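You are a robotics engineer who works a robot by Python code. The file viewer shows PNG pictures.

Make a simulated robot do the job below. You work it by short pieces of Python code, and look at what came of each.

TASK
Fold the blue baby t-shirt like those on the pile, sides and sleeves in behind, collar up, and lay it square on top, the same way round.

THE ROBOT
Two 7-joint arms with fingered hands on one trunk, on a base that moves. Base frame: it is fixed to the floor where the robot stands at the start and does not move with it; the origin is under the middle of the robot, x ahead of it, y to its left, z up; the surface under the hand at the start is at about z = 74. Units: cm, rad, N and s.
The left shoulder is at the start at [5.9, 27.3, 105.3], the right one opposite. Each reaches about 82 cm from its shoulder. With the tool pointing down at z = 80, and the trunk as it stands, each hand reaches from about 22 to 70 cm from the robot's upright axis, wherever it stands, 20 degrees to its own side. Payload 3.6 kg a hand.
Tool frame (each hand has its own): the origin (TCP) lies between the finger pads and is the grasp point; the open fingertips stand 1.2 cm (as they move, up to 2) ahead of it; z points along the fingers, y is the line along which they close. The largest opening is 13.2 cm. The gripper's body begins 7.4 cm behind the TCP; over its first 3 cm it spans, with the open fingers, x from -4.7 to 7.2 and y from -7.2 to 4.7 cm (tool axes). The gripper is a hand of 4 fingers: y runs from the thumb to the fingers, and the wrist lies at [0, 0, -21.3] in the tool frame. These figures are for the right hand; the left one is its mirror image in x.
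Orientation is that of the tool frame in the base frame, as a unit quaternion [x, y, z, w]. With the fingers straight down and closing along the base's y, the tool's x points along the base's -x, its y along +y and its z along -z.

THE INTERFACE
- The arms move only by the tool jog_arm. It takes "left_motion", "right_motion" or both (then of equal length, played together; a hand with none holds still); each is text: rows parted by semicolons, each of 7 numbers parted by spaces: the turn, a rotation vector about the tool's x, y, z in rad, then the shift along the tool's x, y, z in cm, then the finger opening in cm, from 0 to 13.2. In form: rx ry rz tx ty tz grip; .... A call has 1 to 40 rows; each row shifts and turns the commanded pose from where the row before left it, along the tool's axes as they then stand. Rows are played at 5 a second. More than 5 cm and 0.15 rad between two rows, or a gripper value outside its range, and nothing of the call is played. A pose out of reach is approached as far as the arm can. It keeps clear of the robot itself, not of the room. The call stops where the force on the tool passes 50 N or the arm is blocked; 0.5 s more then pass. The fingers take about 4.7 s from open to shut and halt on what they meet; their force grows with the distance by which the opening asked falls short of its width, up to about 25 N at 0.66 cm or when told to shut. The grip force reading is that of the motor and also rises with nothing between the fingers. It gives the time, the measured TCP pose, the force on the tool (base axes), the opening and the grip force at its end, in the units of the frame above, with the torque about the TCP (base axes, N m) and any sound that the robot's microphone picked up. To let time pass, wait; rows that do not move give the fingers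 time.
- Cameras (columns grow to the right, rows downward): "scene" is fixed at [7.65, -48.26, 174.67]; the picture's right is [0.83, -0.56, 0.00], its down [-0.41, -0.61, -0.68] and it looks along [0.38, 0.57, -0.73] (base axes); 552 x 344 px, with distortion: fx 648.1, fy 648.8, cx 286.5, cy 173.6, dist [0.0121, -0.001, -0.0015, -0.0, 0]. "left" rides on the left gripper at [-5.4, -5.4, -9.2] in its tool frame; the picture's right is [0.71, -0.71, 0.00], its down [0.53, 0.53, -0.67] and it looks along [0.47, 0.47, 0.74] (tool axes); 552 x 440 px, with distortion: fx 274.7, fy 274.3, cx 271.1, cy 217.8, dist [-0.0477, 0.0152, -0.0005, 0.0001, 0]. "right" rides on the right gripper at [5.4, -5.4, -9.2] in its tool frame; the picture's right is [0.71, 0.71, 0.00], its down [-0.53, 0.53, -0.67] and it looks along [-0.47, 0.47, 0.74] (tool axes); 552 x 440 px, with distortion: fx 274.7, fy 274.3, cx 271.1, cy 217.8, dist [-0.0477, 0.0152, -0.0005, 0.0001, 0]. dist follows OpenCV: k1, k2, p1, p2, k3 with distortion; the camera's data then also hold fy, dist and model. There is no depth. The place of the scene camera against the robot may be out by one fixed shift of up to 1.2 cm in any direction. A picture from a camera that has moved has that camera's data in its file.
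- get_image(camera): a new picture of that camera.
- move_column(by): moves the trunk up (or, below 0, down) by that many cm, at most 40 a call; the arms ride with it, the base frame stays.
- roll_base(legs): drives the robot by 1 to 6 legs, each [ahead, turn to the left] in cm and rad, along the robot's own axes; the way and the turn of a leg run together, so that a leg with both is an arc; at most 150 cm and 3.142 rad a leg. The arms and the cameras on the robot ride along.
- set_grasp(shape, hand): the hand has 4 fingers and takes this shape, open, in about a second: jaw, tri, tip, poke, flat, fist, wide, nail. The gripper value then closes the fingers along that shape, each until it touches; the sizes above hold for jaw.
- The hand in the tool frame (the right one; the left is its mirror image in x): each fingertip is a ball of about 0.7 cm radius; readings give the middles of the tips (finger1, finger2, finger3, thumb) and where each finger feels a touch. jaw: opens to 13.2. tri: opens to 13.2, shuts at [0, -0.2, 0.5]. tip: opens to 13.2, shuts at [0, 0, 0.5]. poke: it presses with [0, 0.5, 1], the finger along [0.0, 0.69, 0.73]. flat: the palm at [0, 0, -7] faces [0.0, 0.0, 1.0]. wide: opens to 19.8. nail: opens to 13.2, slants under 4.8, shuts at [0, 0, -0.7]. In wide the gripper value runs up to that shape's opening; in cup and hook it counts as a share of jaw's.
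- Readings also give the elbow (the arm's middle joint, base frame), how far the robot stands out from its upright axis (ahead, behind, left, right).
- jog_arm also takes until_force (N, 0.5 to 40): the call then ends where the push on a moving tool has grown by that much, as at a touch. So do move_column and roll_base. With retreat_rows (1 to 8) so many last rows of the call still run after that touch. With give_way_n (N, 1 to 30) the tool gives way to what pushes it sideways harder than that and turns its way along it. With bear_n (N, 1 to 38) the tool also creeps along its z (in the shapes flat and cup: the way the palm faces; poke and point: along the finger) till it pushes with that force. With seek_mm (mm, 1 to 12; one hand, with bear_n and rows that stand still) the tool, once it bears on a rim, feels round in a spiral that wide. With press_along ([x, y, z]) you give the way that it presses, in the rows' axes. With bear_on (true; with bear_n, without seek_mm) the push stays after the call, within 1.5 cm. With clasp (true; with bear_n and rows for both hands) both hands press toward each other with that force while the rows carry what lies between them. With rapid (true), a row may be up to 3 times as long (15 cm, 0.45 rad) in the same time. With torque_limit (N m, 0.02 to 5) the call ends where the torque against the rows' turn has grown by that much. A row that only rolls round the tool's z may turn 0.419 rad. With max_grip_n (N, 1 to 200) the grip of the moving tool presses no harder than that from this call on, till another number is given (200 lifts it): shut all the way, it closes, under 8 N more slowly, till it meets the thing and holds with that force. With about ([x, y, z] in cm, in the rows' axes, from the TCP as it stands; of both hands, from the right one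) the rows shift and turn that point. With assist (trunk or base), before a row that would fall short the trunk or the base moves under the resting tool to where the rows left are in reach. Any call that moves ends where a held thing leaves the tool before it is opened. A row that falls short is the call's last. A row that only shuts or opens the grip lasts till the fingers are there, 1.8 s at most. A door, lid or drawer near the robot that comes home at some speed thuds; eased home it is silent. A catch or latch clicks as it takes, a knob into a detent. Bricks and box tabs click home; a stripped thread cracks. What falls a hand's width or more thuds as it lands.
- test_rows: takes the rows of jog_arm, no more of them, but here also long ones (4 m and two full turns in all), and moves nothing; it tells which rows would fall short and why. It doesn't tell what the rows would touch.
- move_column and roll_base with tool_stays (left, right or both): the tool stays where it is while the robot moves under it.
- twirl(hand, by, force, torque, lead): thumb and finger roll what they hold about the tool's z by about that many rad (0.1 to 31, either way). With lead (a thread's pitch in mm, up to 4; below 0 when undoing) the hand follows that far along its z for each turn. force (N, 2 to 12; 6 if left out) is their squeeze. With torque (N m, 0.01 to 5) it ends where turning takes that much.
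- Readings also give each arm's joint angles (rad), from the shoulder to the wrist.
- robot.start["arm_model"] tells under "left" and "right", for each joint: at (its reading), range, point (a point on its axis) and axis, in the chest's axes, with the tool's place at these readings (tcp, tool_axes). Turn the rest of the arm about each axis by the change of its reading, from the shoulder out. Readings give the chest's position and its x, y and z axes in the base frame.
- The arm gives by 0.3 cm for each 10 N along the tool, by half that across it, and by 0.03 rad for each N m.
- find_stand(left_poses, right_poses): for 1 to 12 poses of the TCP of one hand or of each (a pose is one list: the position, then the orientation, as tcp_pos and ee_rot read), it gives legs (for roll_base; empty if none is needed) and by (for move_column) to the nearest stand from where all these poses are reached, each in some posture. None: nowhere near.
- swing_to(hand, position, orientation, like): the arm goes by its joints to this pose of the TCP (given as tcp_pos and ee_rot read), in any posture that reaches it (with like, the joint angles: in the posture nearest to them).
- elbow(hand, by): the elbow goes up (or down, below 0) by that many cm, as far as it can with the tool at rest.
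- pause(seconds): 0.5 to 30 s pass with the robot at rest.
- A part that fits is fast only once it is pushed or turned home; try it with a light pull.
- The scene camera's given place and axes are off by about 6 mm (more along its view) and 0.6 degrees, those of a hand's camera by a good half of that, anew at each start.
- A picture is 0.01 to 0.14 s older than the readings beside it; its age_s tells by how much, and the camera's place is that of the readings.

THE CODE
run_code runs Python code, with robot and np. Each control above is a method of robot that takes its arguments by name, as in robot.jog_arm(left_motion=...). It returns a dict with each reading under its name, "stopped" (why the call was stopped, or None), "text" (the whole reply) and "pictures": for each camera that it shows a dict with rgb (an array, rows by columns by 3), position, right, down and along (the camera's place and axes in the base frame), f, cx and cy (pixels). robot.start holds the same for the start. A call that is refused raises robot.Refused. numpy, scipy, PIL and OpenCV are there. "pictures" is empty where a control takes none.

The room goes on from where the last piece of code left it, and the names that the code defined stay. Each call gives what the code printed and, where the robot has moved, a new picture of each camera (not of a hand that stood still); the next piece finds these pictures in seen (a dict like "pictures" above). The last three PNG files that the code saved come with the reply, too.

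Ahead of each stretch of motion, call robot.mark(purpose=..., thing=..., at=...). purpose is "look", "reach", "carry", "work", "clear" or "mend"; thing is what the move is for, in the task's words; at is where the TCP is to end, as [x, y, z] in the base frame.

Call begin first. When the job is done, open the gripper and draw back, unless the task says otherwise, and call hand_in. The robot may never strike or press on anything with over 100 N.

Request:
begin()

```text
The code runs in /workdir/runs/start0.
clock: 0.0
left_tcp_pos: [47.7, 26.85, 106.19]
left_ee_rot: [0.001, 1.0, -0.004, 0.003]
left_contact_force: [0.0, 0.0, 0.0]
left_ft_torque: [0.0, 0.0, 0.0]
left_opening: 13.19
left_gripper_force: 0.1
left_shape: jaw
left_fingertips: [[-7.3, -0.05, 0.5], [0.04, 7.3, 0.53], [7.31, -0.05, 0.45], [-0.01, -7.31, 0.52]]
left_joint angles: [2.187, 1.19, -1.641, 1.538, -1.014, 1.703, -0.798]
left_elbow: [25.5, 45.1, 122.01]
right_tcp_pos: [45.99, -15.61, 107.4]
right_ee_rot: [0.001, 1.0, -0.004, 0.001]
right_contact_force: [0.0, 0.0, 0.0]
right_ft_torque: [0.0, 0.0, 0.0]
right_opening: 13.19
right_gripper_force: 0.0
right_shape: jaw
right_fingertips: [[7.2, -0.01, 0.46], [-0.05, 7.18, 0.44], [-7.16, -0.07, 0.53], [-0.05, -7.3, 0.45]]
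right_joint angles: [2.213, 0.946, -1.534, 1.499, 2.169, -1.71, -0.552]
right_elbow: [29.0, -38.3, 123.41]
trunk travel left (down, up): [-30.2, 37.4]
robot x, y, heading: [0.06, -0.34, 0.003]
stands out: [56.0, 25.0, 53.0, 45.0]
chest position: [2.09, -0.01, 102.44]
chest axes: [[0.9955, 0.0, -0.0952], [0.0, 1.0, 0.0], [0.0952, 0.0, 0.9955]]
at 0 s; pictures: scene, right, left
```

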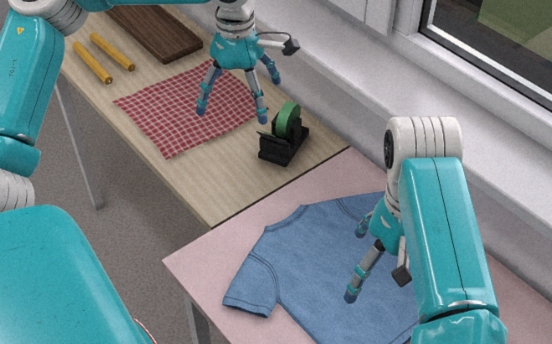

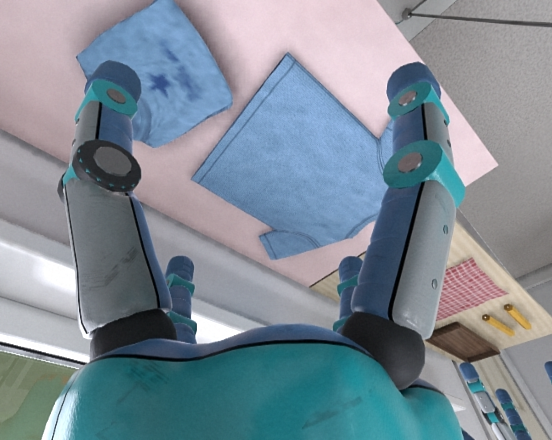

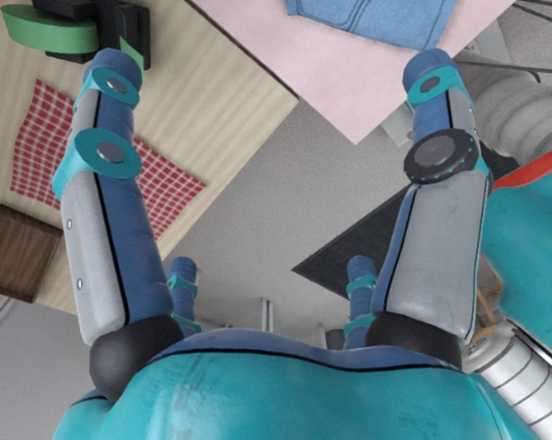

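```python
import numpy as np, cv2, json
from PIL import Image
print(robot.start.keys())
for k,v in robot.start['pictures'].items():
    print(k,{a:(b if a!='rgb' else b.shape) for a,b in v.items()})
print(robot.start['arm_model'])
P=robot.start['pictures']
for k in P:
    Image.fromarray(P[k]['rgb']).resize((P[k]['rgb'].shape[1]*2,P[k]['rgb'].shape[0]*2),Image.LANCZOS).save(f's_{k}.png')
```

```text
dict_keys(['stopped', 'text', 'clock', 'left_tcp_pos', 'left_ee_rot', 'left_contact_force', 'left_ft_torque', 'left_opening', 'left_gripper_force', 'left_shape', 'left_fingertips', 'left_joint angles', 'left_elbow', 'right_tcp_pos', 'right_ee_rot', 'right_contact_force', 'right_ft_torque', 'right_opening', 'right_gripper_force', 'right_shape', 'right_fingertips', 'right_joint angles', 'right_elbow', 'trunk travel left (down, up)', 'robot x, y, heading', 'stands out', 'chest position', 'chest axes', 'pictures', 'arm_model'])
scene {'position': array([  7.65, -48.26, 174.67]), 'right': array([ 0.8311, -0.5561,  0.    ]), 'down': array([-0.407 , -0.6083, -0.6814]), 'along': array([ 0.3789,  0.5663, -0.732 ]), 'f': 648.1, 'cx': 286.5, 'cy': 173.6, 'fy': 648.8, 'dist': array([ 0.0121, -0.001 , -0.0015, -0.    ,  0.    ]), 'model': 'radial', 'age_s': 0.075, 'rgb': (344, 552, 3)}
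right {'position': array([ 40.51, -21.  , 116.64]), 'right': array([-0.7069,  0.7073, -0.0066]), 'down': array([0.5255, 0.5315, 0.6644]), 'along': array([ 0.4734,  0.4662, -0.7474]), 'f': 274.7, 'cx': 271.1, 'cy': 217.8, 'fy': 274.3, 'dist': array([-0.0477,  0.0152, -0.0005,  0.0001,  0.    ]), 'model': 'radial', 'age_s': 0.023, 'rgb': (440, 552, 3)}
left {'position': array([ 53.05,  21.48, 115.46]), 'right': array([-0.7081, -0.7061,  0.002 ]), 'down': array([-0.5289,  0.5323,  0.6611]), 'along': array([-0.4679,  0.4671, -0.7503]), 'f': 274.7, 'cx': 271.1, 'cy': 217.8, 'fy': 274.3, 'dist': array([-0.0477,  0.0152, -0.0005,  0.0001,  0.    ]), 'model': 'radial', 'age_s': 0.03, 'rgb': (440, 552, 3)}
{'left': {'at': [2.18725, 1.19084, -1.64026, 1.53729, -1.01456, 1.70344, -0.79692], 'range': [[-1.15192, 2.96706], [-0.40143, 2.56563], [-2.56563, 2.56563], [0.03491, 2.51327], [-2.86234, 2.86234], [-2.00713, 2.00713], [-3.00197, 3.00197]], 'point': [[1.88, 21.46, 0.14], [3.52, 27.32, 3.18], [8.32, 33.27, 8.58], [21.47, 45.06, 21.75], [29.26, 40.6, 25.34], [42.76, 27.02, 29.43], [43.32, 26.98, 23.96]], 'axis': [[0.0003, -0.9553, -0.2955], [-0.5789, -0.2411, 0.7789], [-0.5124, -0.6355, -0.5776], [0.5335, 0.2915, -0.794], [-0.6897, 0.6933, -0.2089], [0.6974, 0.7136, 0.0656], [-0.1016, 0.0078, 0.9948]], 'slides': [False, False, False, False, False, False, False], 'tcp': [44.93, 26.85, 8.25], 'tool_axes': [[-0.9948, 0.0022, -0.1016], [0.003, 1.0, -0.0076], [0.1016, -0.0078, -0.9948]]}, 'right': {'at': [2.2129, 0.94649, -1.53467, 1.49941, 2.16962, -1.71007, -0.55187], 'range': [[-1.15192, 2.96706], [-0.40143, 2.56563], [-2.56563, 2.56563], [0.03491, 2.51327], [-2.86234, 2.86234], [-2.00713, 2.00713], [-3.00197, 3.00197]], 'point': [[1.88, -21.46, 0.14], [3.49, -27.31, 3.21], [9.47,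 -31.38, 9.16], [24.76, -38.3, 23.44], [31.17, -31.97, 26.93], [41.05, -15.44, 30.49], [41.59, -15.49, 25.02]], 'axis': [[-0.0003, -0.9553, 0.2955], [0.5996, -0.2366, -0.7645], [0.6386, -0.4342, 0.6353], [-0.6167, 0.2051, 0.76], [0.5047, 0.844, 0.1818], [0.8466, -0.525, 0.0871], [0.0972, -0.0082, -0.9952]], 'slides': [False, False, False, False, False, False, False], 'tcp': [43.12, -15.62, 9.3], 'tool_axes': [[-0.9953, 0.0009, -0.0972], [0.0017, 1.0, -0.0081], [0.0972, -0.0082, -0.9952]]}}
at 0 s; pictures: s_scene.png, s_right.png, s_left.png
```

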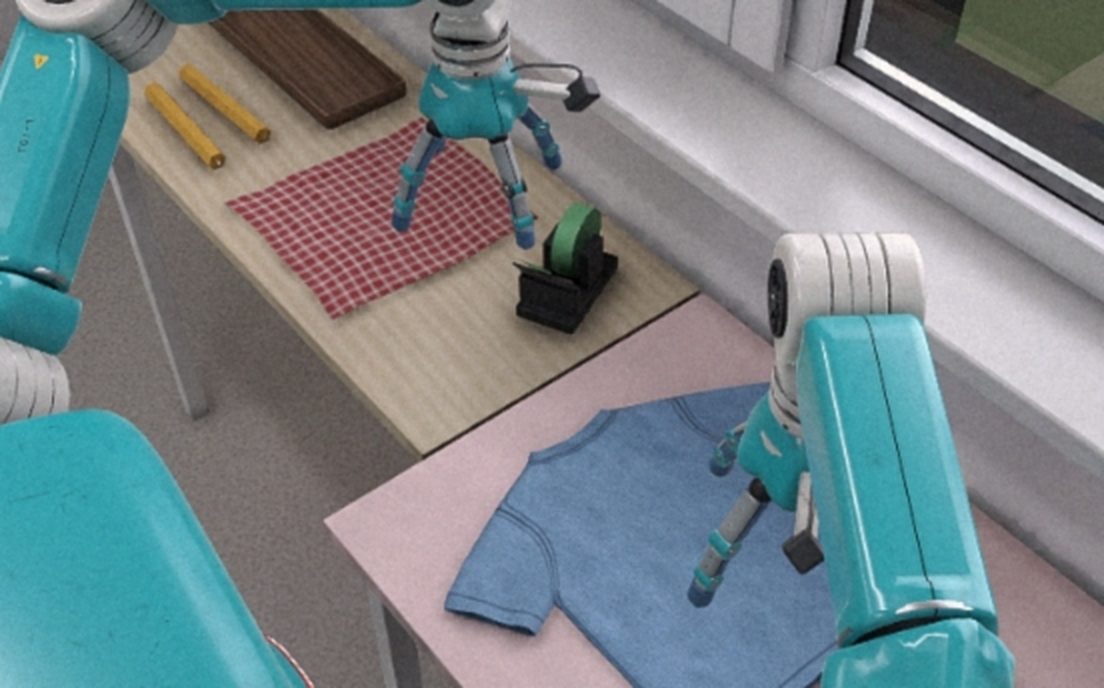

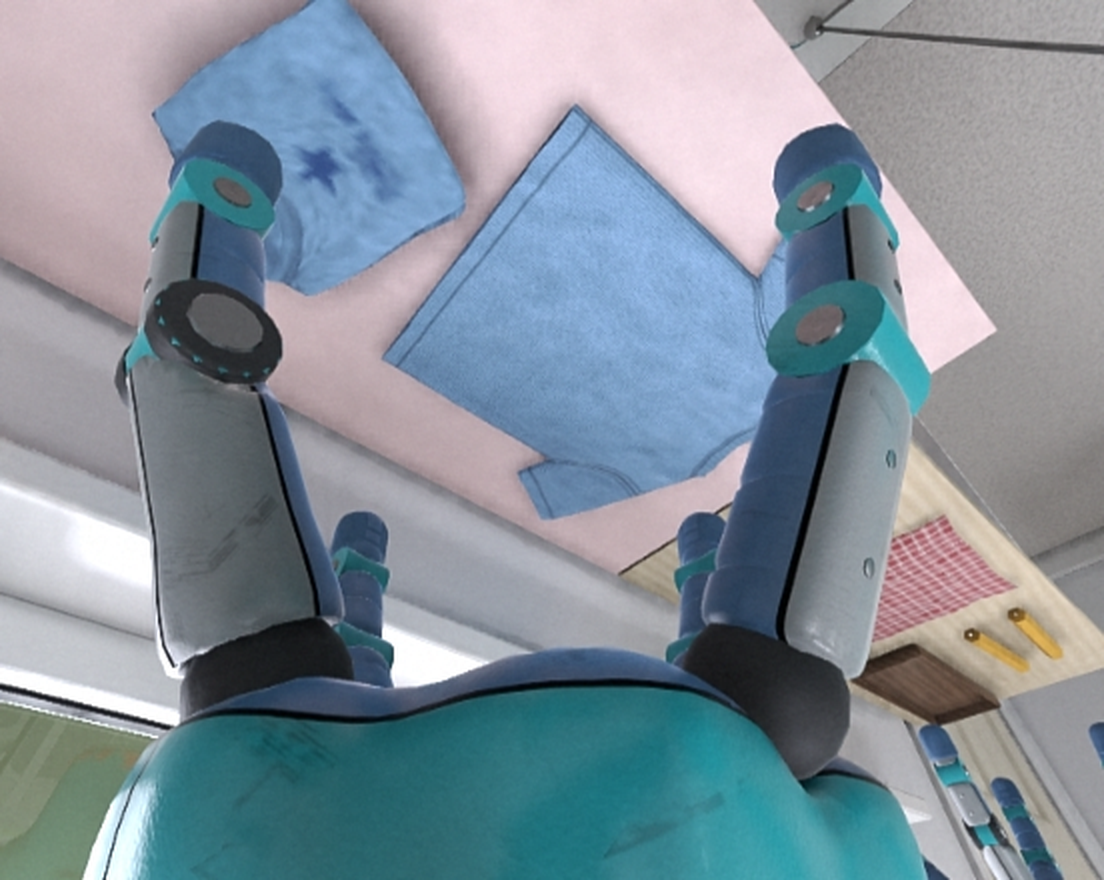

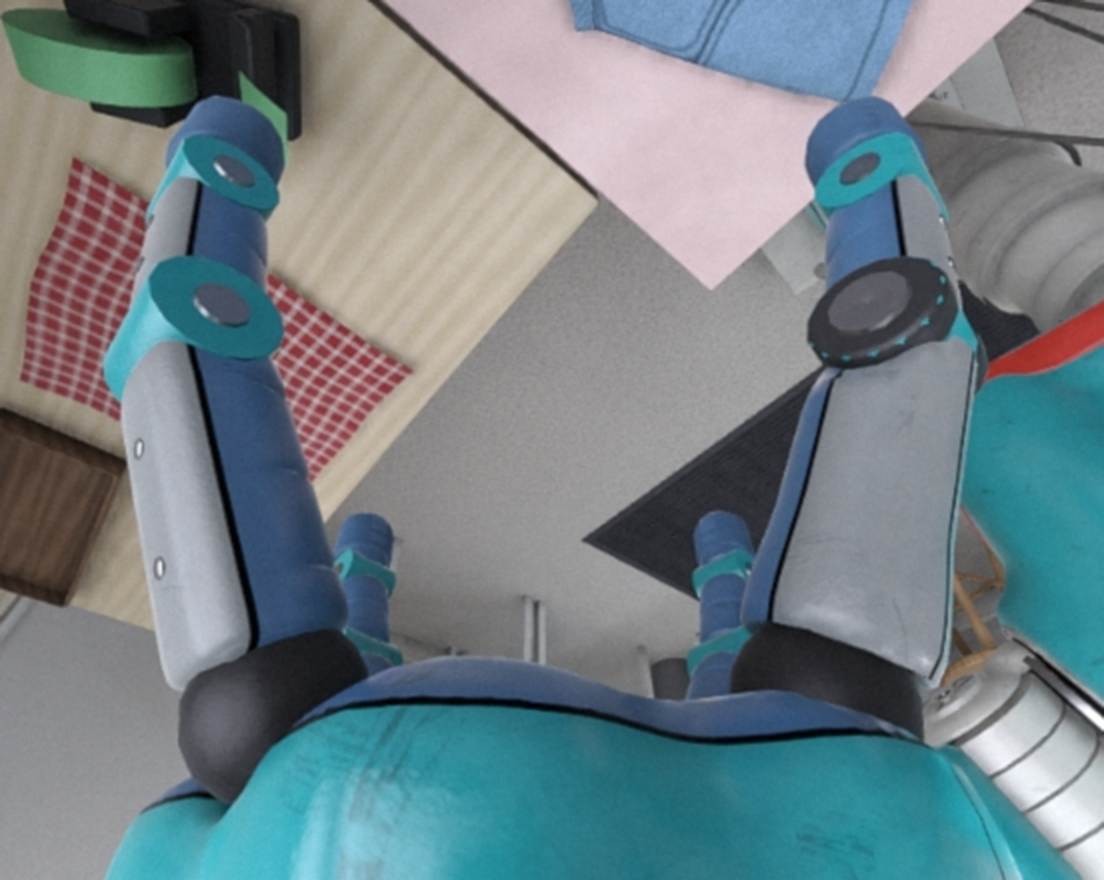

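```python
from scipy.spatial.transform import Rotation as Rot
def camK(p):
    return np.array([[p['f'],0,p['cx']],[0,p.get('fy',p['f']),p['cy']],[0,0,1.]]), np.array(p.get('dist',np.zeros(5)),float)
def camR(p): return np.array([p['right'],p['down'],p['along']],float)
def proj(p,X):
    X=np.atleast_2d(np.array(X,float)); K,d=camK(p)
    Xc=(X-np.array(p['position']))@camR(p).T
    x=Xc[:,0]/Xc[:,2]; y=Xc[:,1]/Xc[:,2]; r2=x*x+y*y
    rad=1+d[0]*r2+d[1]*r2*r2+d[4]*r2**3
    xd=x*rad+2*d[2]*x*y+d[3]*(r2+2*x*x); yd=y*rad+d[2]*(r2+2*y*y)+2*d[3]*x*y
    uv=np.stack([K[0,0]*xd+K[0,2],K[1,1]*yd+K[1,2]],1)
    uv[(Xc[:,2]<=0.1)|(r2>3)]=-1e4
    return uv
def ray(p,u,v):
    K,d=camK(p)
    n=cv2.undistortPoints(np.array([[[u,v]]],float),K,d)[0,0]
    r=camR(p).T@np.array([n[0],n[1],1.]); return r/np.linalg.norm(r)
def onz(p,u,v,z=74.):
    r=ray(p,u,v); o=np.array(p['position']); return o+r*(z-o[2])/r[2]
def tri(*obs):
    A=np.zeros((3,3)); b=np.zeros(3)
    for p,u,v in obs:
        r=ray(p,u,v); M=np.eye(3)-np.outer(r,r); A+=M; b+=M@np.array(p['position'])
    X=np.linalg.solve(A,b)
    e=[np.linalg.norm(np.cross(X-np.array(p['position']),ray(p,u,v))) for p,u,v in obs]
    return X,e
def top(p,z=74.,xr=(15,85),yr=(-65,30),s=12,name=None,grid=True):
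    # up = +x, left = +y
    H=int((xr[1]-xr[0])*s); W=int((yr[1]-yr[0])*s)
    xs=xr[1]-(np.arange(H)+.5)/s; ys=yr[1]-(np.arange(W)+.5)/s
    XX,YY=np.meshgrid(xs,ys,indexing='ij')
    uv=proj(p,np.stack([XX.ravel(),YY.ravel(),np.full(XX.size,z)],1)).astype(np.float32)
    im=cv2.remap(np.ascontiguousarray(p['rgb']),uv[:,0].reshape(H,W),uv[:,1].reshape(H,W),cv2.INTER_CUBIC)
    if grid:
        ov=im.copy()
        for x in range(int(np.ceil(xr[0]/5)*5),int(xr[1])+1,5):
            r=int((xr[1]-x)*s); cv2.line(ov,(0,r),(W,r),(255,255,0),1)
        for y in range(int(np.ceil(yr[0]/5)*5),int(yr[1])+1,5):
            c=int((yr[1]-y)*s); cv2.line(ov,(c,0),(c,H),(255,255,0),1)
        im=cv2.addWeighted(ov,.3,im,.7,0)
        for x in range(int(np.ceil(xr[0]/5)*5),int(xr[1])+1,5):
            cv2.putText(im,str(x),(2,int((xr[1]-x)*s)-2),0,.4,(255,0,0),1)
        for y in range(int(np.ceil(yr[0]/5)*5),int(yr[1])+1,5):
            cv2.putText(im,str(y),(int((yr[1]-y)*s)+2,12),0,.4,(255,0,0),1)
    if name: Image.fromarray(im).save(name)
    return im
for k in P: top(P[k],name=f't_{k}.png')
print(tri((P['scene'],162.5,260.5),(P['right'],498,164.5),(P['left'],356,145)))
print(tri((P['scene'],349,147.5),(P['right'],310,287)))
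print(tri((P['scene'],211,228),(P['left'],298,99)))
```

```text
(array([28.44555003, 25.98437526, 72.7516665 ]), [np.float64(0.8897861978165914), np.float64(0.7909621590488131), np.float64(0.6100880200747942)])
(array([72.84225206, 24.66853061, 78.89117073]), [np.float64(0.5326714269071429), np.float64(0.5326714269071217)])
(array([40.09942282, 28.33608102, 70.84453814]), [np.float64(0.30621567604585703), np.float64(0.3062156760458525)])
at 0 s; pictures: t_scene.png, t_right.png, t_left.png
```

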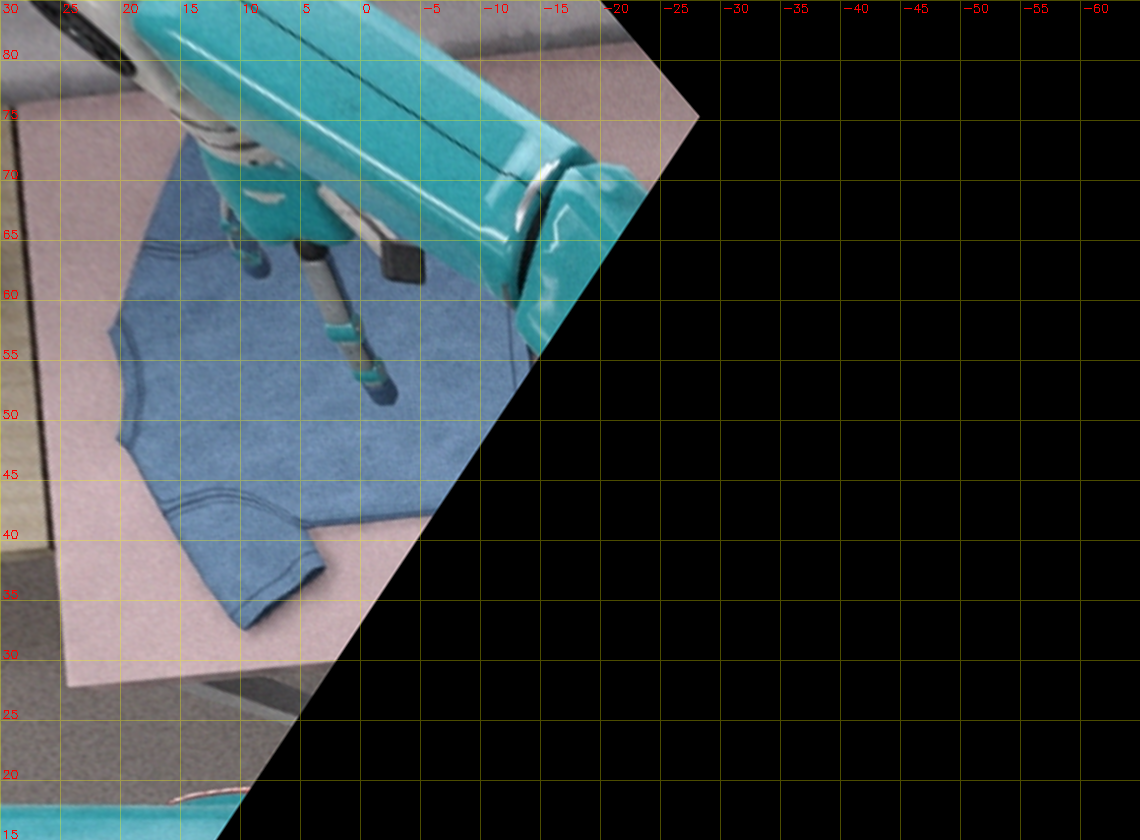

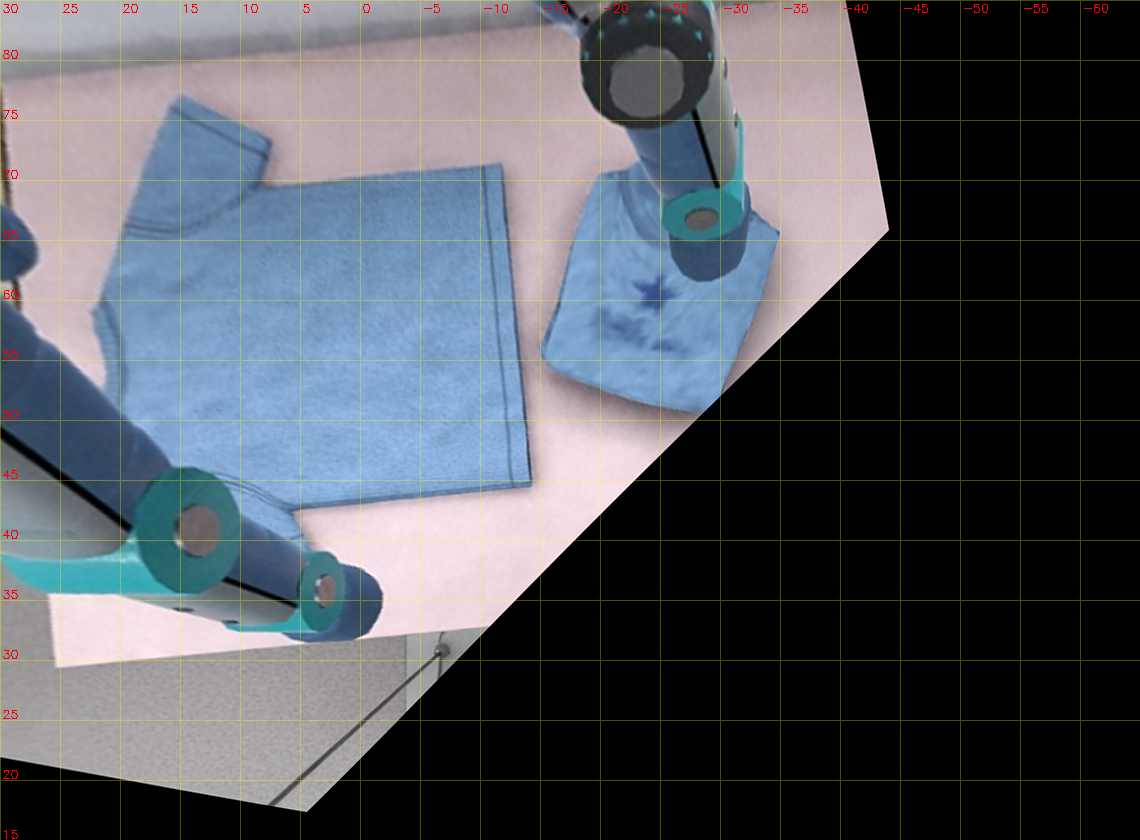

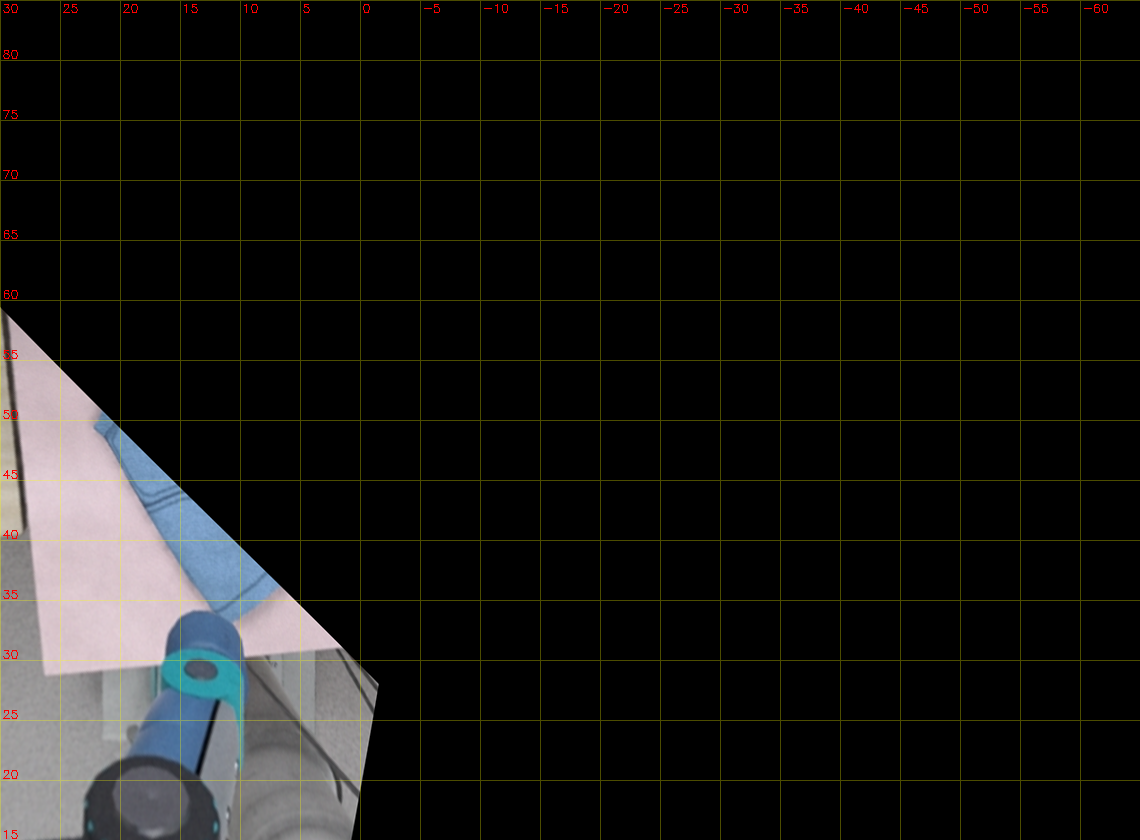

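```python
def crop(p,u0,v0,u1,v1,s=4,name='c.png'):
    im=Image.fromarray(p['rgb'][v0:v1,u0:u1]).resize(((u1-u0)*s,(v1-v0)*s),Image.BICUBIC); im.save(name)
def avg(cam,n=6):
    ps=[robot.get_image(camera=cam) for i in range(n)]
    p=dict(ps[0]['pictures'][cam]); p['rgb']=np.mean([q['pictures'][cam]['rgb'] for q in ps],0).round().astype(np.uint8); return p
r=robot.get_image(camera='right'); print(r.keys()); print(r['text'])
crop(P['right'],60,0,260,170,5,'c1.png')
crop(P['scene'],200,170,420,344,5,'c2.png')
def Rdown(yaw):  # tool y along base direction yaw
    y=np.array([np.cos(yaw),np.sin(yaw),0]); z=np.array([0,0,-1.]); x=np.cross(y,z); return np.stack([x,y,z],1)
def pose(p,R): return list(map(float,p))+list(map(float,Rot.from_matrix(R).as_quat()))
for yl,yr in [(0,0),(np.pi,np.pi)]:
    r=robot.find_stand(left_poses=[pose([74.5,12,75],Rdown(yl)),pose([36,9,75],Rdown(yl))],right_poses=[pose([70,-10,75],Rdown(yr)),pose([46,-12,75],Rdown(yr)),pose([68,-30,80],Rdown(yr))])
    print(r)
```

```text
dict_keys(['stopped', 'text', 'taken', 'pictures'])
taken
{'stopped': None, 'text': 'legs: None\nby: None', 'legs': None, 'by': None, 'pictures': {}}
{'stopped': None, 'text': 'legs: None\nby: None', 'legs': None, 'by': None, 'pictures': {}}
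at 0 s; pictures: scene, c1.png, c2.png
```

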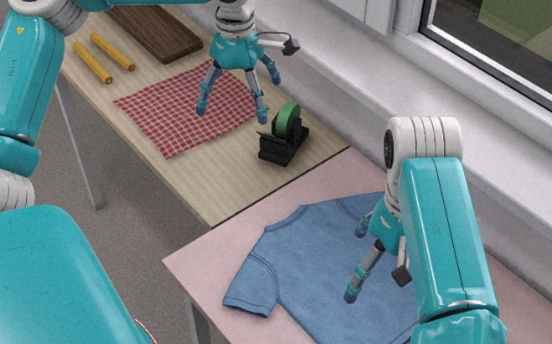

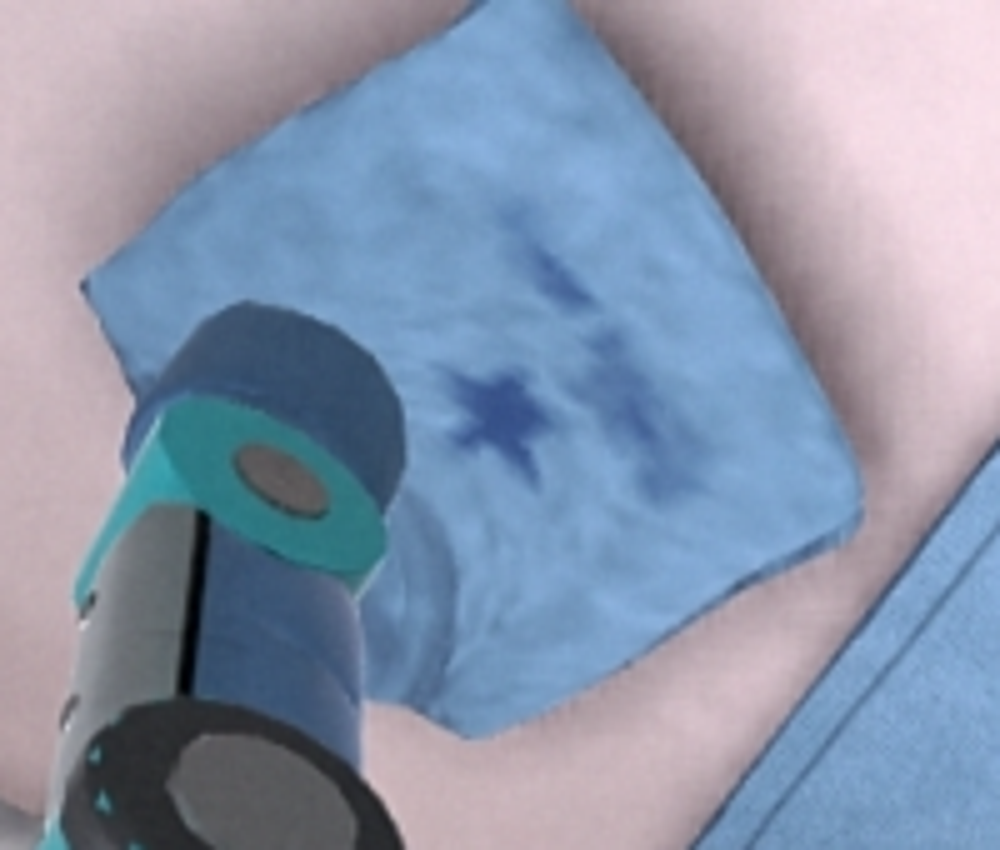

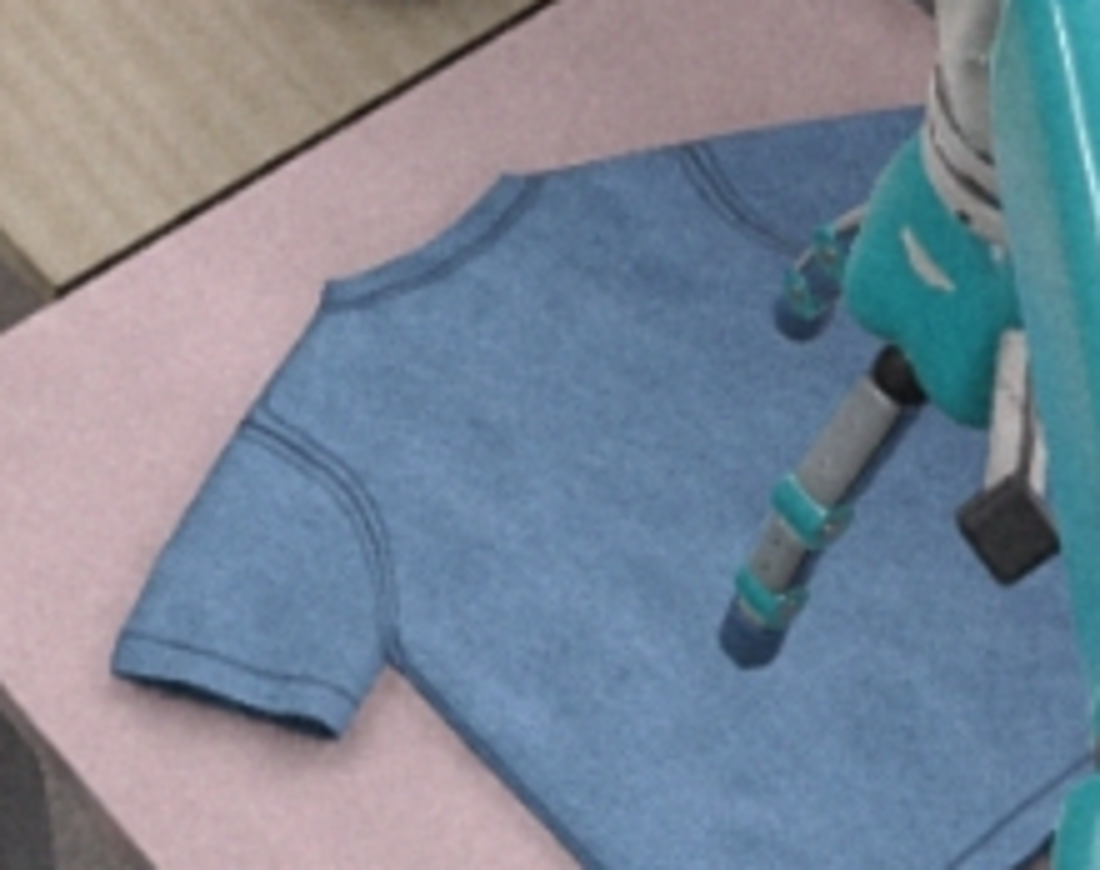

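```python
def Rdown(yaw,tilt=0,tdir=0):
    # tool y along base direction yaw; then fingers tilted by tilt toward base direction tdir
    y=np.array([np.cos(yaw),np.sin(yaw),0]); z=np.array([0,0,-1.]); x=np.cross(y,z); R=np.stack([x,y,z],1)
    d=np.array([np.cos(tdir),np.sin(tdir),0]); ax=np.cross(z,d)
    return Rot.from_rotvec(ax*tilt).as_matrix()@R
for hand,pts in [('left',[[74.5,12,75],[36,9,75],[48,12,77],[62,10,77]]),('right',[[70,-10,75],[46,-12,75],[68,-30,80]])]:
    for p in pts:
        for yaw in [0,np.pi/2,np.pi,-np.pi/2]:
            r=robot.find_stand(**{hand+'_poses':[pose(p,Rdown(yaw))]})
            print(hand,p,round(yaw,2),r['legs'],r['by'])
```

```text
left [74.5, 12, 75] 0 [[0.0, -0.321], [23.72, 0.0], [0.0, 0.321]] 0.0
left [74.5, 12, 75] 1.57 [[0.0, -0.321], [23.72, 0.0], [0.0, 0.321]] 0.0
left [74.5, 12, 75] 3.14 [[0.0, -0.321], [23.72, 0.0], [0.0, 0.321]] 0.0
left [74.5, 12, 75] -1.57 [[0.0, -0.321], [23.72, 0.0], [0.0, 0.321]] 0.0
left [36, 9, 75] 0 [] 0.0
left [36, 9, 75] 1.57 [] 0.0
left [36, 9, 75] 3.14 [] 0.0
left [36, 9, 75] -1.57 [] 0.0
left [48, 12, 77] 0 [] 0.0
left [48, 12, 77] 1.57 [] 0.0
left [48, 12, 77] 3.14 [] 0.0
left [48, 12, 77] -1.57 [] 0.0
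left [62, 10, 77] 0 [[0.0, -0.785], [10.61, 0.0], [0.0, 0.785]] -10.0
left [62, 10, 77] 1.57 [[0.0, -0.785], [10.61, 0.0], [0.0, 0.785]] -10.0
left [62, 10, 77] 3.14 [[0.0, -0.785], [10.61, 0.0], [0.0, 0.785]] -10.0
left [62, 10, 77] -1.57 [[0.0, -0.785], [10.61, 0.0], [0.0, 0.785]] -10.0
right [70, -10, 75] 0 [[7.5, 0.0], [0.0, 0.524]] 0.0
right [70, -10, 75] 1.57 [[7.5, 0.0], [0.0, 0.524]] 0.0
right [70, -10, 75] 3.14 [[7.5, 0.0], [0.0, 0.524]] 0.0
right [70, -10, 75] -1.57 [[7.5, 0.0], [0.0, 0.524]] 0.0
right [46, -12, 75] 0 [] 0.0
right [46, -12, 75] 1.57 [] 0.0
right [46, -12, 75] 3.14 [] 0.0
right [46, -12, 75] -1.57 [] 0.0
right [68, -30, 80] 0 [[0.0, -0.464], [16.77, 0.0], [0.0, 0.464]] 0.0
right [68, -30, 80] 1.57 [[0.0, -0.464], [16.77, 0.0], [0.0, 0.464]] 0.0
right [68, -30, 80] 3.14 [[0.0, -0.464], [16.77, 0.0], [0.0, 0.464]] 0.0
right [68, -30, 80] -1.57 [[0.0, -0.464], [16.77, 0.0], [0.0, 0.464]] 0.0
at 0 s; pictures: scene
```

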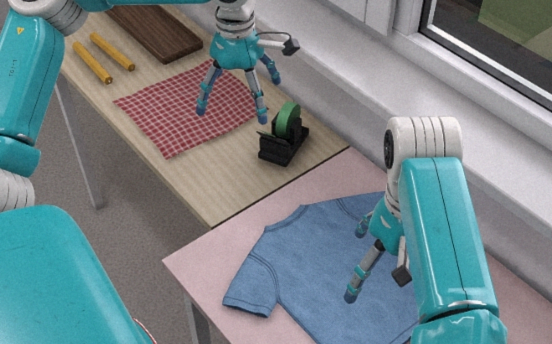

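```python
pl=avg('left',6); pr=avg('right',6); ps=avg('scene',6)
crop(pl,340,0,552,440,3,'c1.png')
a=top(pl,z=74,xr=(-20,50),yr=(-15,45),s=12,name='c2.png')
a=top(pl,z=20,xr=(-40,70),yr=(-50,60),s=8,name='c3.png')
```

```text
at 0 s; pictures: c1.png, c2.png, c3.png
```

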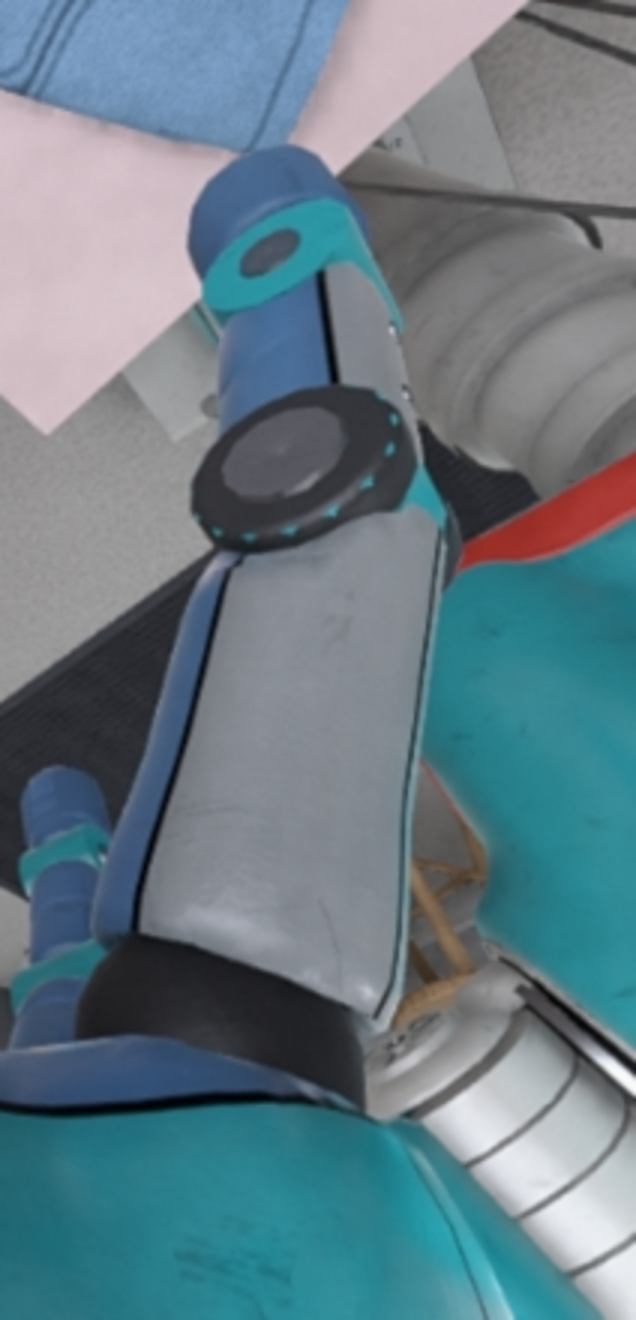

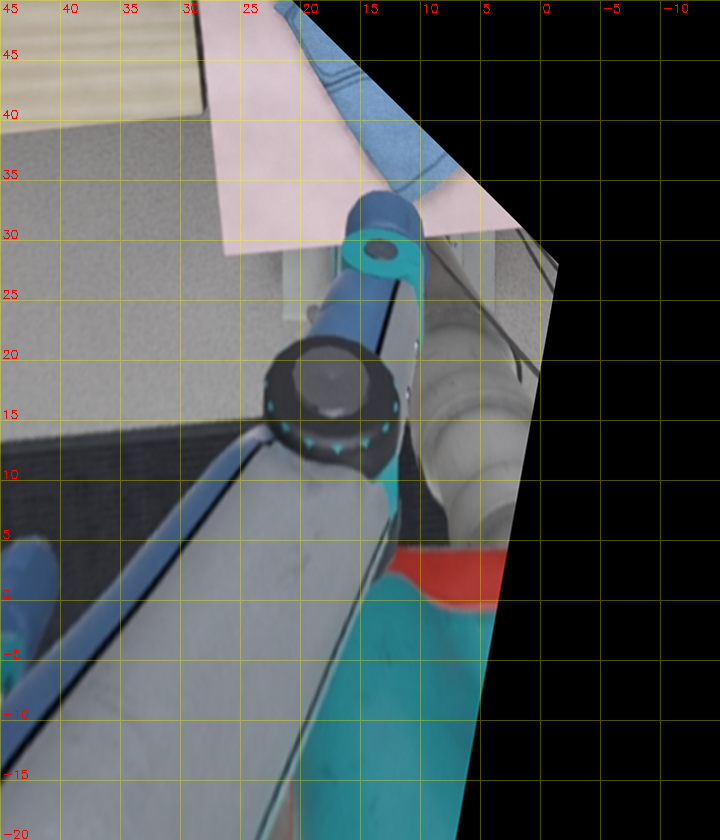

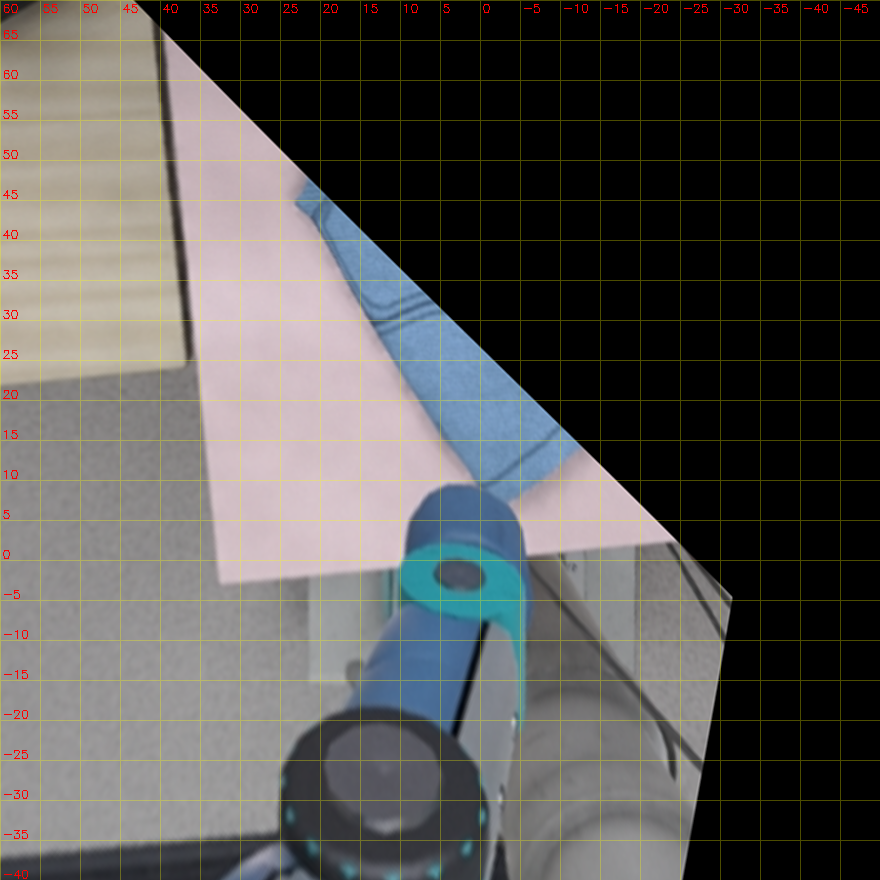

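```python
P0={'left':pl,'right':pr,'scene':ps}
S=dict(robot.start)
def upd(r,show=True):
    global S
    for k,v in r.items():
        if k!='pictures': S[k]=v
    if show:
        print('stopped:',r.get('stopped'),'clock',r.get('clock'))
        for h in ['left','right']:
            print(h,S[h+'_tcp_pos'],'q',S[h+'_ee_rot'],'F',S[h+'_contact_force'],'open',S[h+'_opening'],'gf',S[h+'_gripper_force'])
    return r
def cur(h): return np.array(S[h+'_tcp_pos'],float), Rot.from_quat(S[h+'_ee_rot']).as_matrix()
robot.mark(purpose='reach',thing='blue baby t-shirt',at=[61,21.5,106])
r=upd(robot.roll_base(legs=[[7.4,-0.7],[7.4,0.7]]))
print(r['text'])
```

```text
stopped: None clock 4.5
left [61.88, 20.79, 106.15] q [0.005, 1.0, -0.004, 0.002] F [0.3, 0.1, -0.2] open 13.19 gf 0.0
right [59.82, -21.63, 107.4] q [0.004, 1.0, -0.004, 0.0] F [0.0, 0.0, 0.0] open 13.19 gf 0.1
clock: 4.5
left_tcp_pos: [61.88, 20.79, 106.15]
left_ee_rot: [0.005, 1.0, -0.004, 0.002]
left_contact_force: [0.3, 0.1, -0.2]
left_ft_torque: [-0.02, 0.05, 0.0]
left_opening: 13.19
left_gripper_force: 0.0
left_shape: jaw
left_fingertips: [[-7.3, -0.05, 0.5], [0.04, 7.3, 0.53], [7.31, -0.05, 0.45], [-0.01, -7.31, 0.52]]
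left_joint angles: [2.185, 1.189, -1.639, 1.536, -1.016, 1.705, -0.796]
left_elbow: [39.79, 39.2, 122.01]
right_tcp_pos: [59.82, -21.63, 107.4]
right_ee_rot: [0.004, 1.0, -0.004, 0.0]
right_contact_force: [0.0, 0.0, 0.0]
right_ft_torque: [0.0, 0.0, 0.0]
right_opening: 13.19
right_gripper_force: 0.1
right_shape: jaw
right_fingertips: [[7.2, -0.01, 0.46], [-0.05, 7.18, 0.44], [-7.16, -0.07, 0.53], [-0.05, -7.3, 0.45]]
right_joint angles: [2.211, 0.946, -1.531, 1.497, 2.168, -1.712, -0.552]
right_elbow: [42.59, -44.19, 123.4]
trunk travel left (down, up): [-30.2, 37.4]
robot x, y, heading: [13.77, -5.55, -0.002]
stands out: [56.0, 25.0, 53.0, 45.0]
chest position: [16.01, -5.71, 102.43]
chest axes: [[0.9954, -0.0078, -0.0957], [0.0078, 1.0, 0.0], [0.0957, -0.0007, 0.9954]]
at 4 s; pictures: scene, right, left
```

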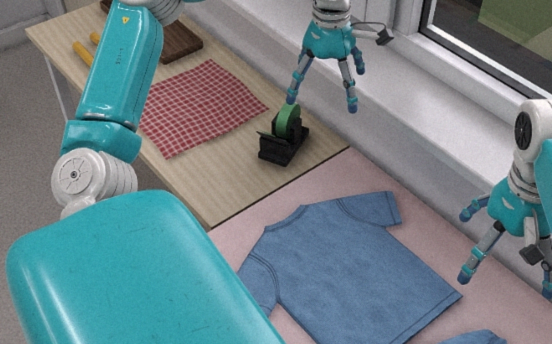

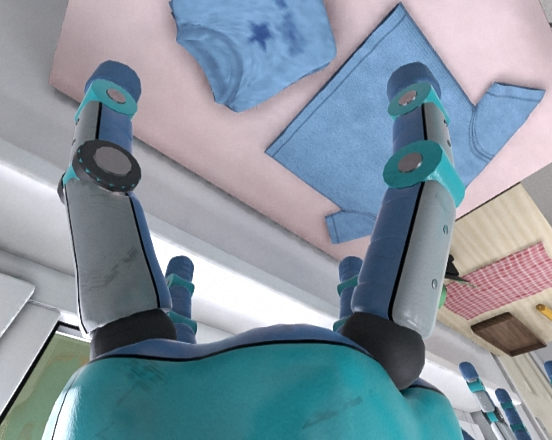

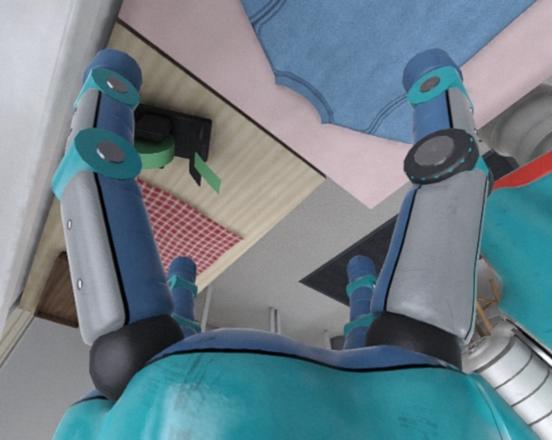

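```python
P1={k:avg(k,6) for k in ['left','right','scene']}
crop(P1['right'],150,0,350,170,5,'c1.png')
top(P1['right'],z=74,xr=(25,85),yr=(-45,30),s=14,name='c2.png')
top(P1['scene'],z=74,xr=(25,85),yr=(-45,30),s=14,name='c3.png')
```

```text
at 4 s; pictures: c1.png, c2.png, c3.png
```

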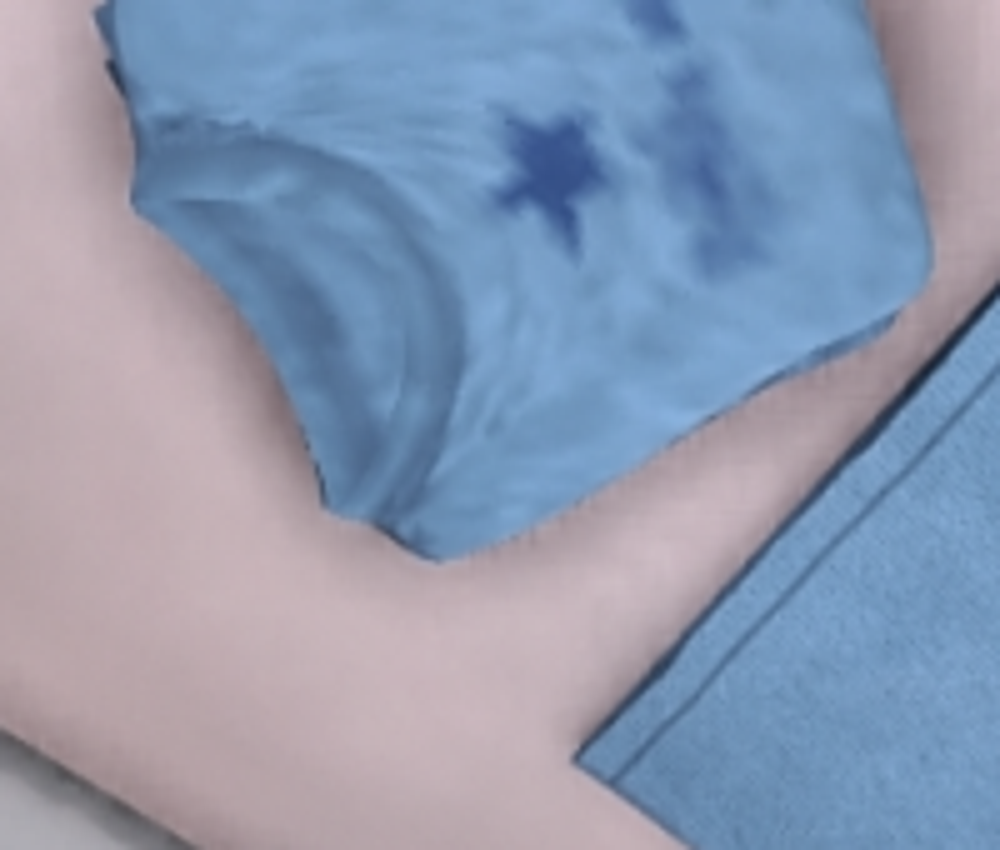

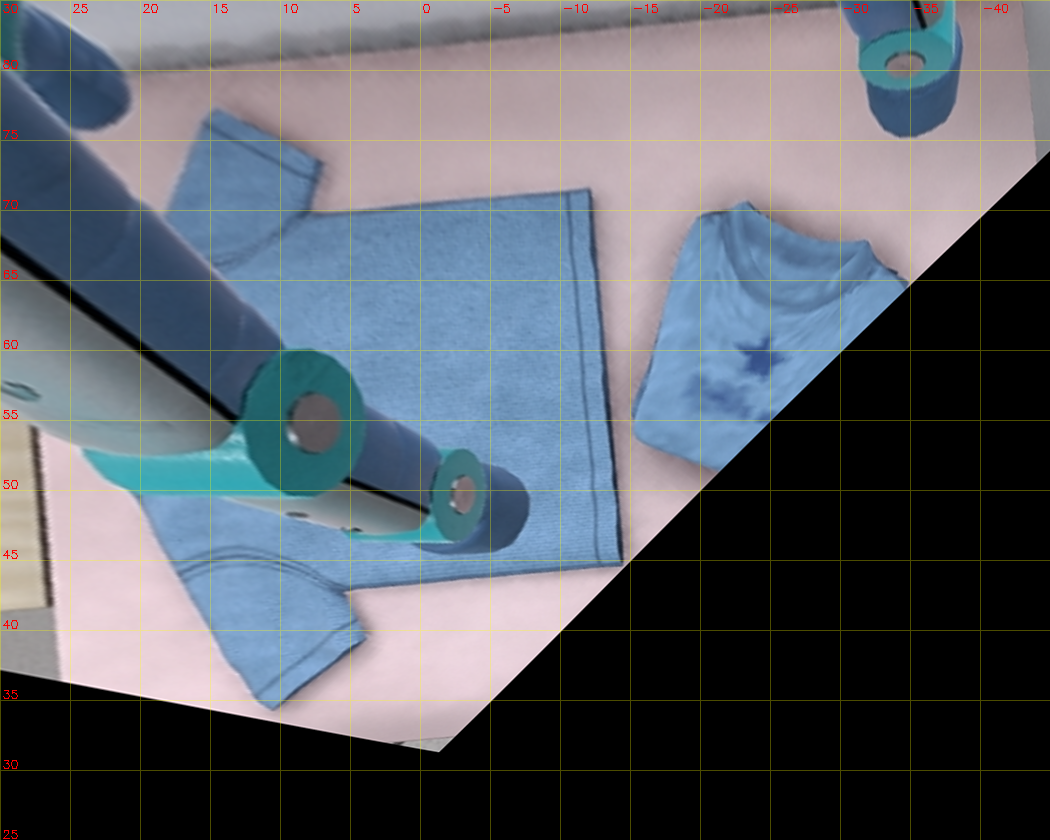

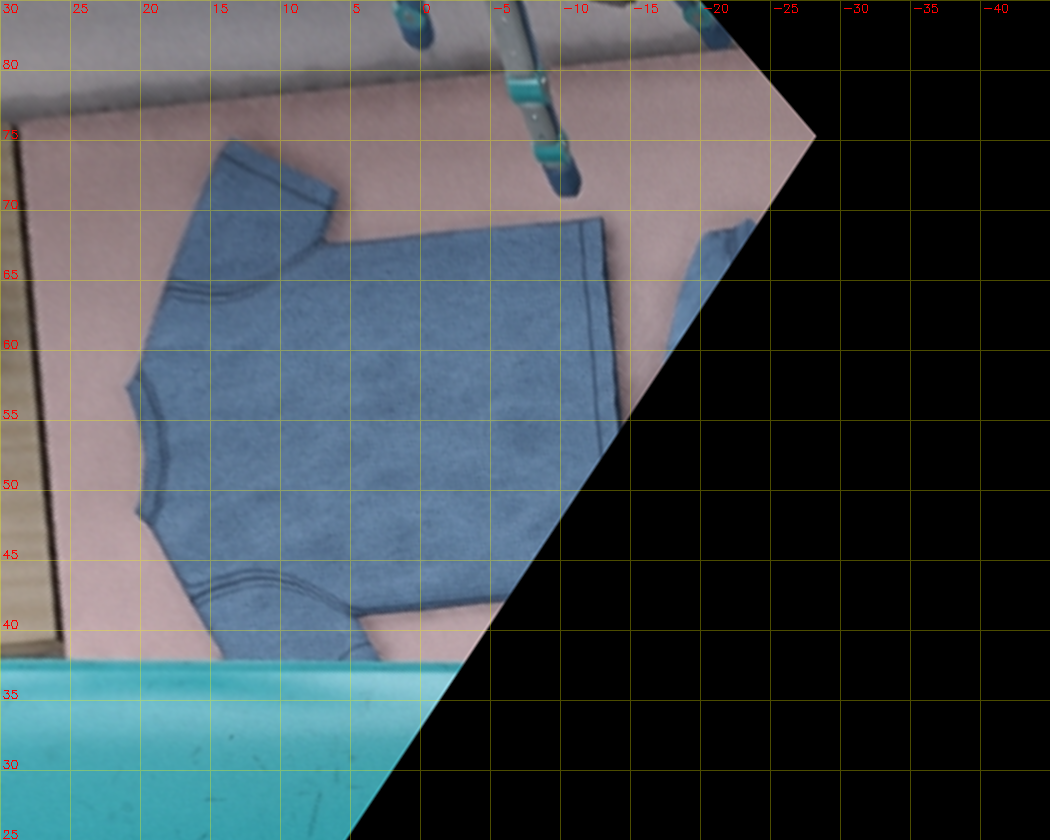

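```python
np.set_printoptions(precision=2,suppress=True)
def cp(u0,v0,s,X,Y): return (u0+(X+.5)/s-.5, v0+(Y+.5)/s-.5)
a=P0['right']; b=P1['right']
print('star',tri((a,*cp(60,0,5,503,418)),(b,*cp(150,0,5,552,173))))
print('star tip',tri((a,*cp(60,0,5,538,490)),(b,*cp(150,0,5,579,259))))
print('shoulder L',tri((a,*cp(60,0,5,472,739)),(b,*cp(150,0,5,440,561))))
print('far hem',tri((a,*cp(0,0,2,383,358)),(b,*cp(150,0,5,573,762))))
print('near hem',tri((a,*cp(0,0,2,577,104)),(b,400.5,2.5)))
print('far sleeve',tri((a,*cp(0,0,2,541,519)),(b,331.5,243.5)))
for z in (76.5,77.5):
  print(z,[onz(a,*cp(60,0,5,X,Y),z) for X,Y in [(472,739),(85,287),(862,515),(520,-20)]])
A=top(a,z=77,xr=(45,75),yr=(-40,-10),s=20); B=top(b,z=77,xr=(45,75),yr=(-40,-10),s=20)
Image.fromarray(np.hstack([A,B])).save('c1.png')
top(P1['left'],z=74,xr=(25,85),yr=(-15,40),s=14,name='c2.png')
```

```text
star (array([ 59.13, -24.42,  76.6 ]), [np.float64(0.10235867561169111), np.float64(0.10235867561167646)])
star tip (array([ 59.98, -22.67,  76.93]), [np.float64(0.10016065263899009), np.float64(0.10016065263899555)])
shoulder L (array([ 68.58, -20.08,  76.44]), [np.float64(0.12116443658948878), np.float64(0.12116443658948606)])
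far hem (array([ 72.1 , -11.48,  72.64]), [np.float64(0.09655979837295599), np.float64(0.09655979837296294)])
near hem (array([ 44.46, -14.12,  73.36]), [np.float64(0.016592522784241306), np.float64(0.016592522784243453)])
far sleeve (array([77.99, 15.73, 72.89]), [np.float64(0.07237081744297308), np.float64(0.07237081744296918)])
76.5 [array([ 68.61, -19.97,  76.5 ]), array([ 64.1 , -34.03,  76.5 ]), array([ 54.27, -15.55,  76.5 ]), array([ 50.41, -29.1 ,  76.5 ])]
77.5 [array([ 67.91, -20.  ,  77.5 ]), array([ 63.51, -33.7 ,  77.5 ]), array([ 53.93, -15.69,  77.5 ]), array([ 50.16, -28.9 ,  77.5 ])]
at 4 s; pictures: c1.png, c2.png
```

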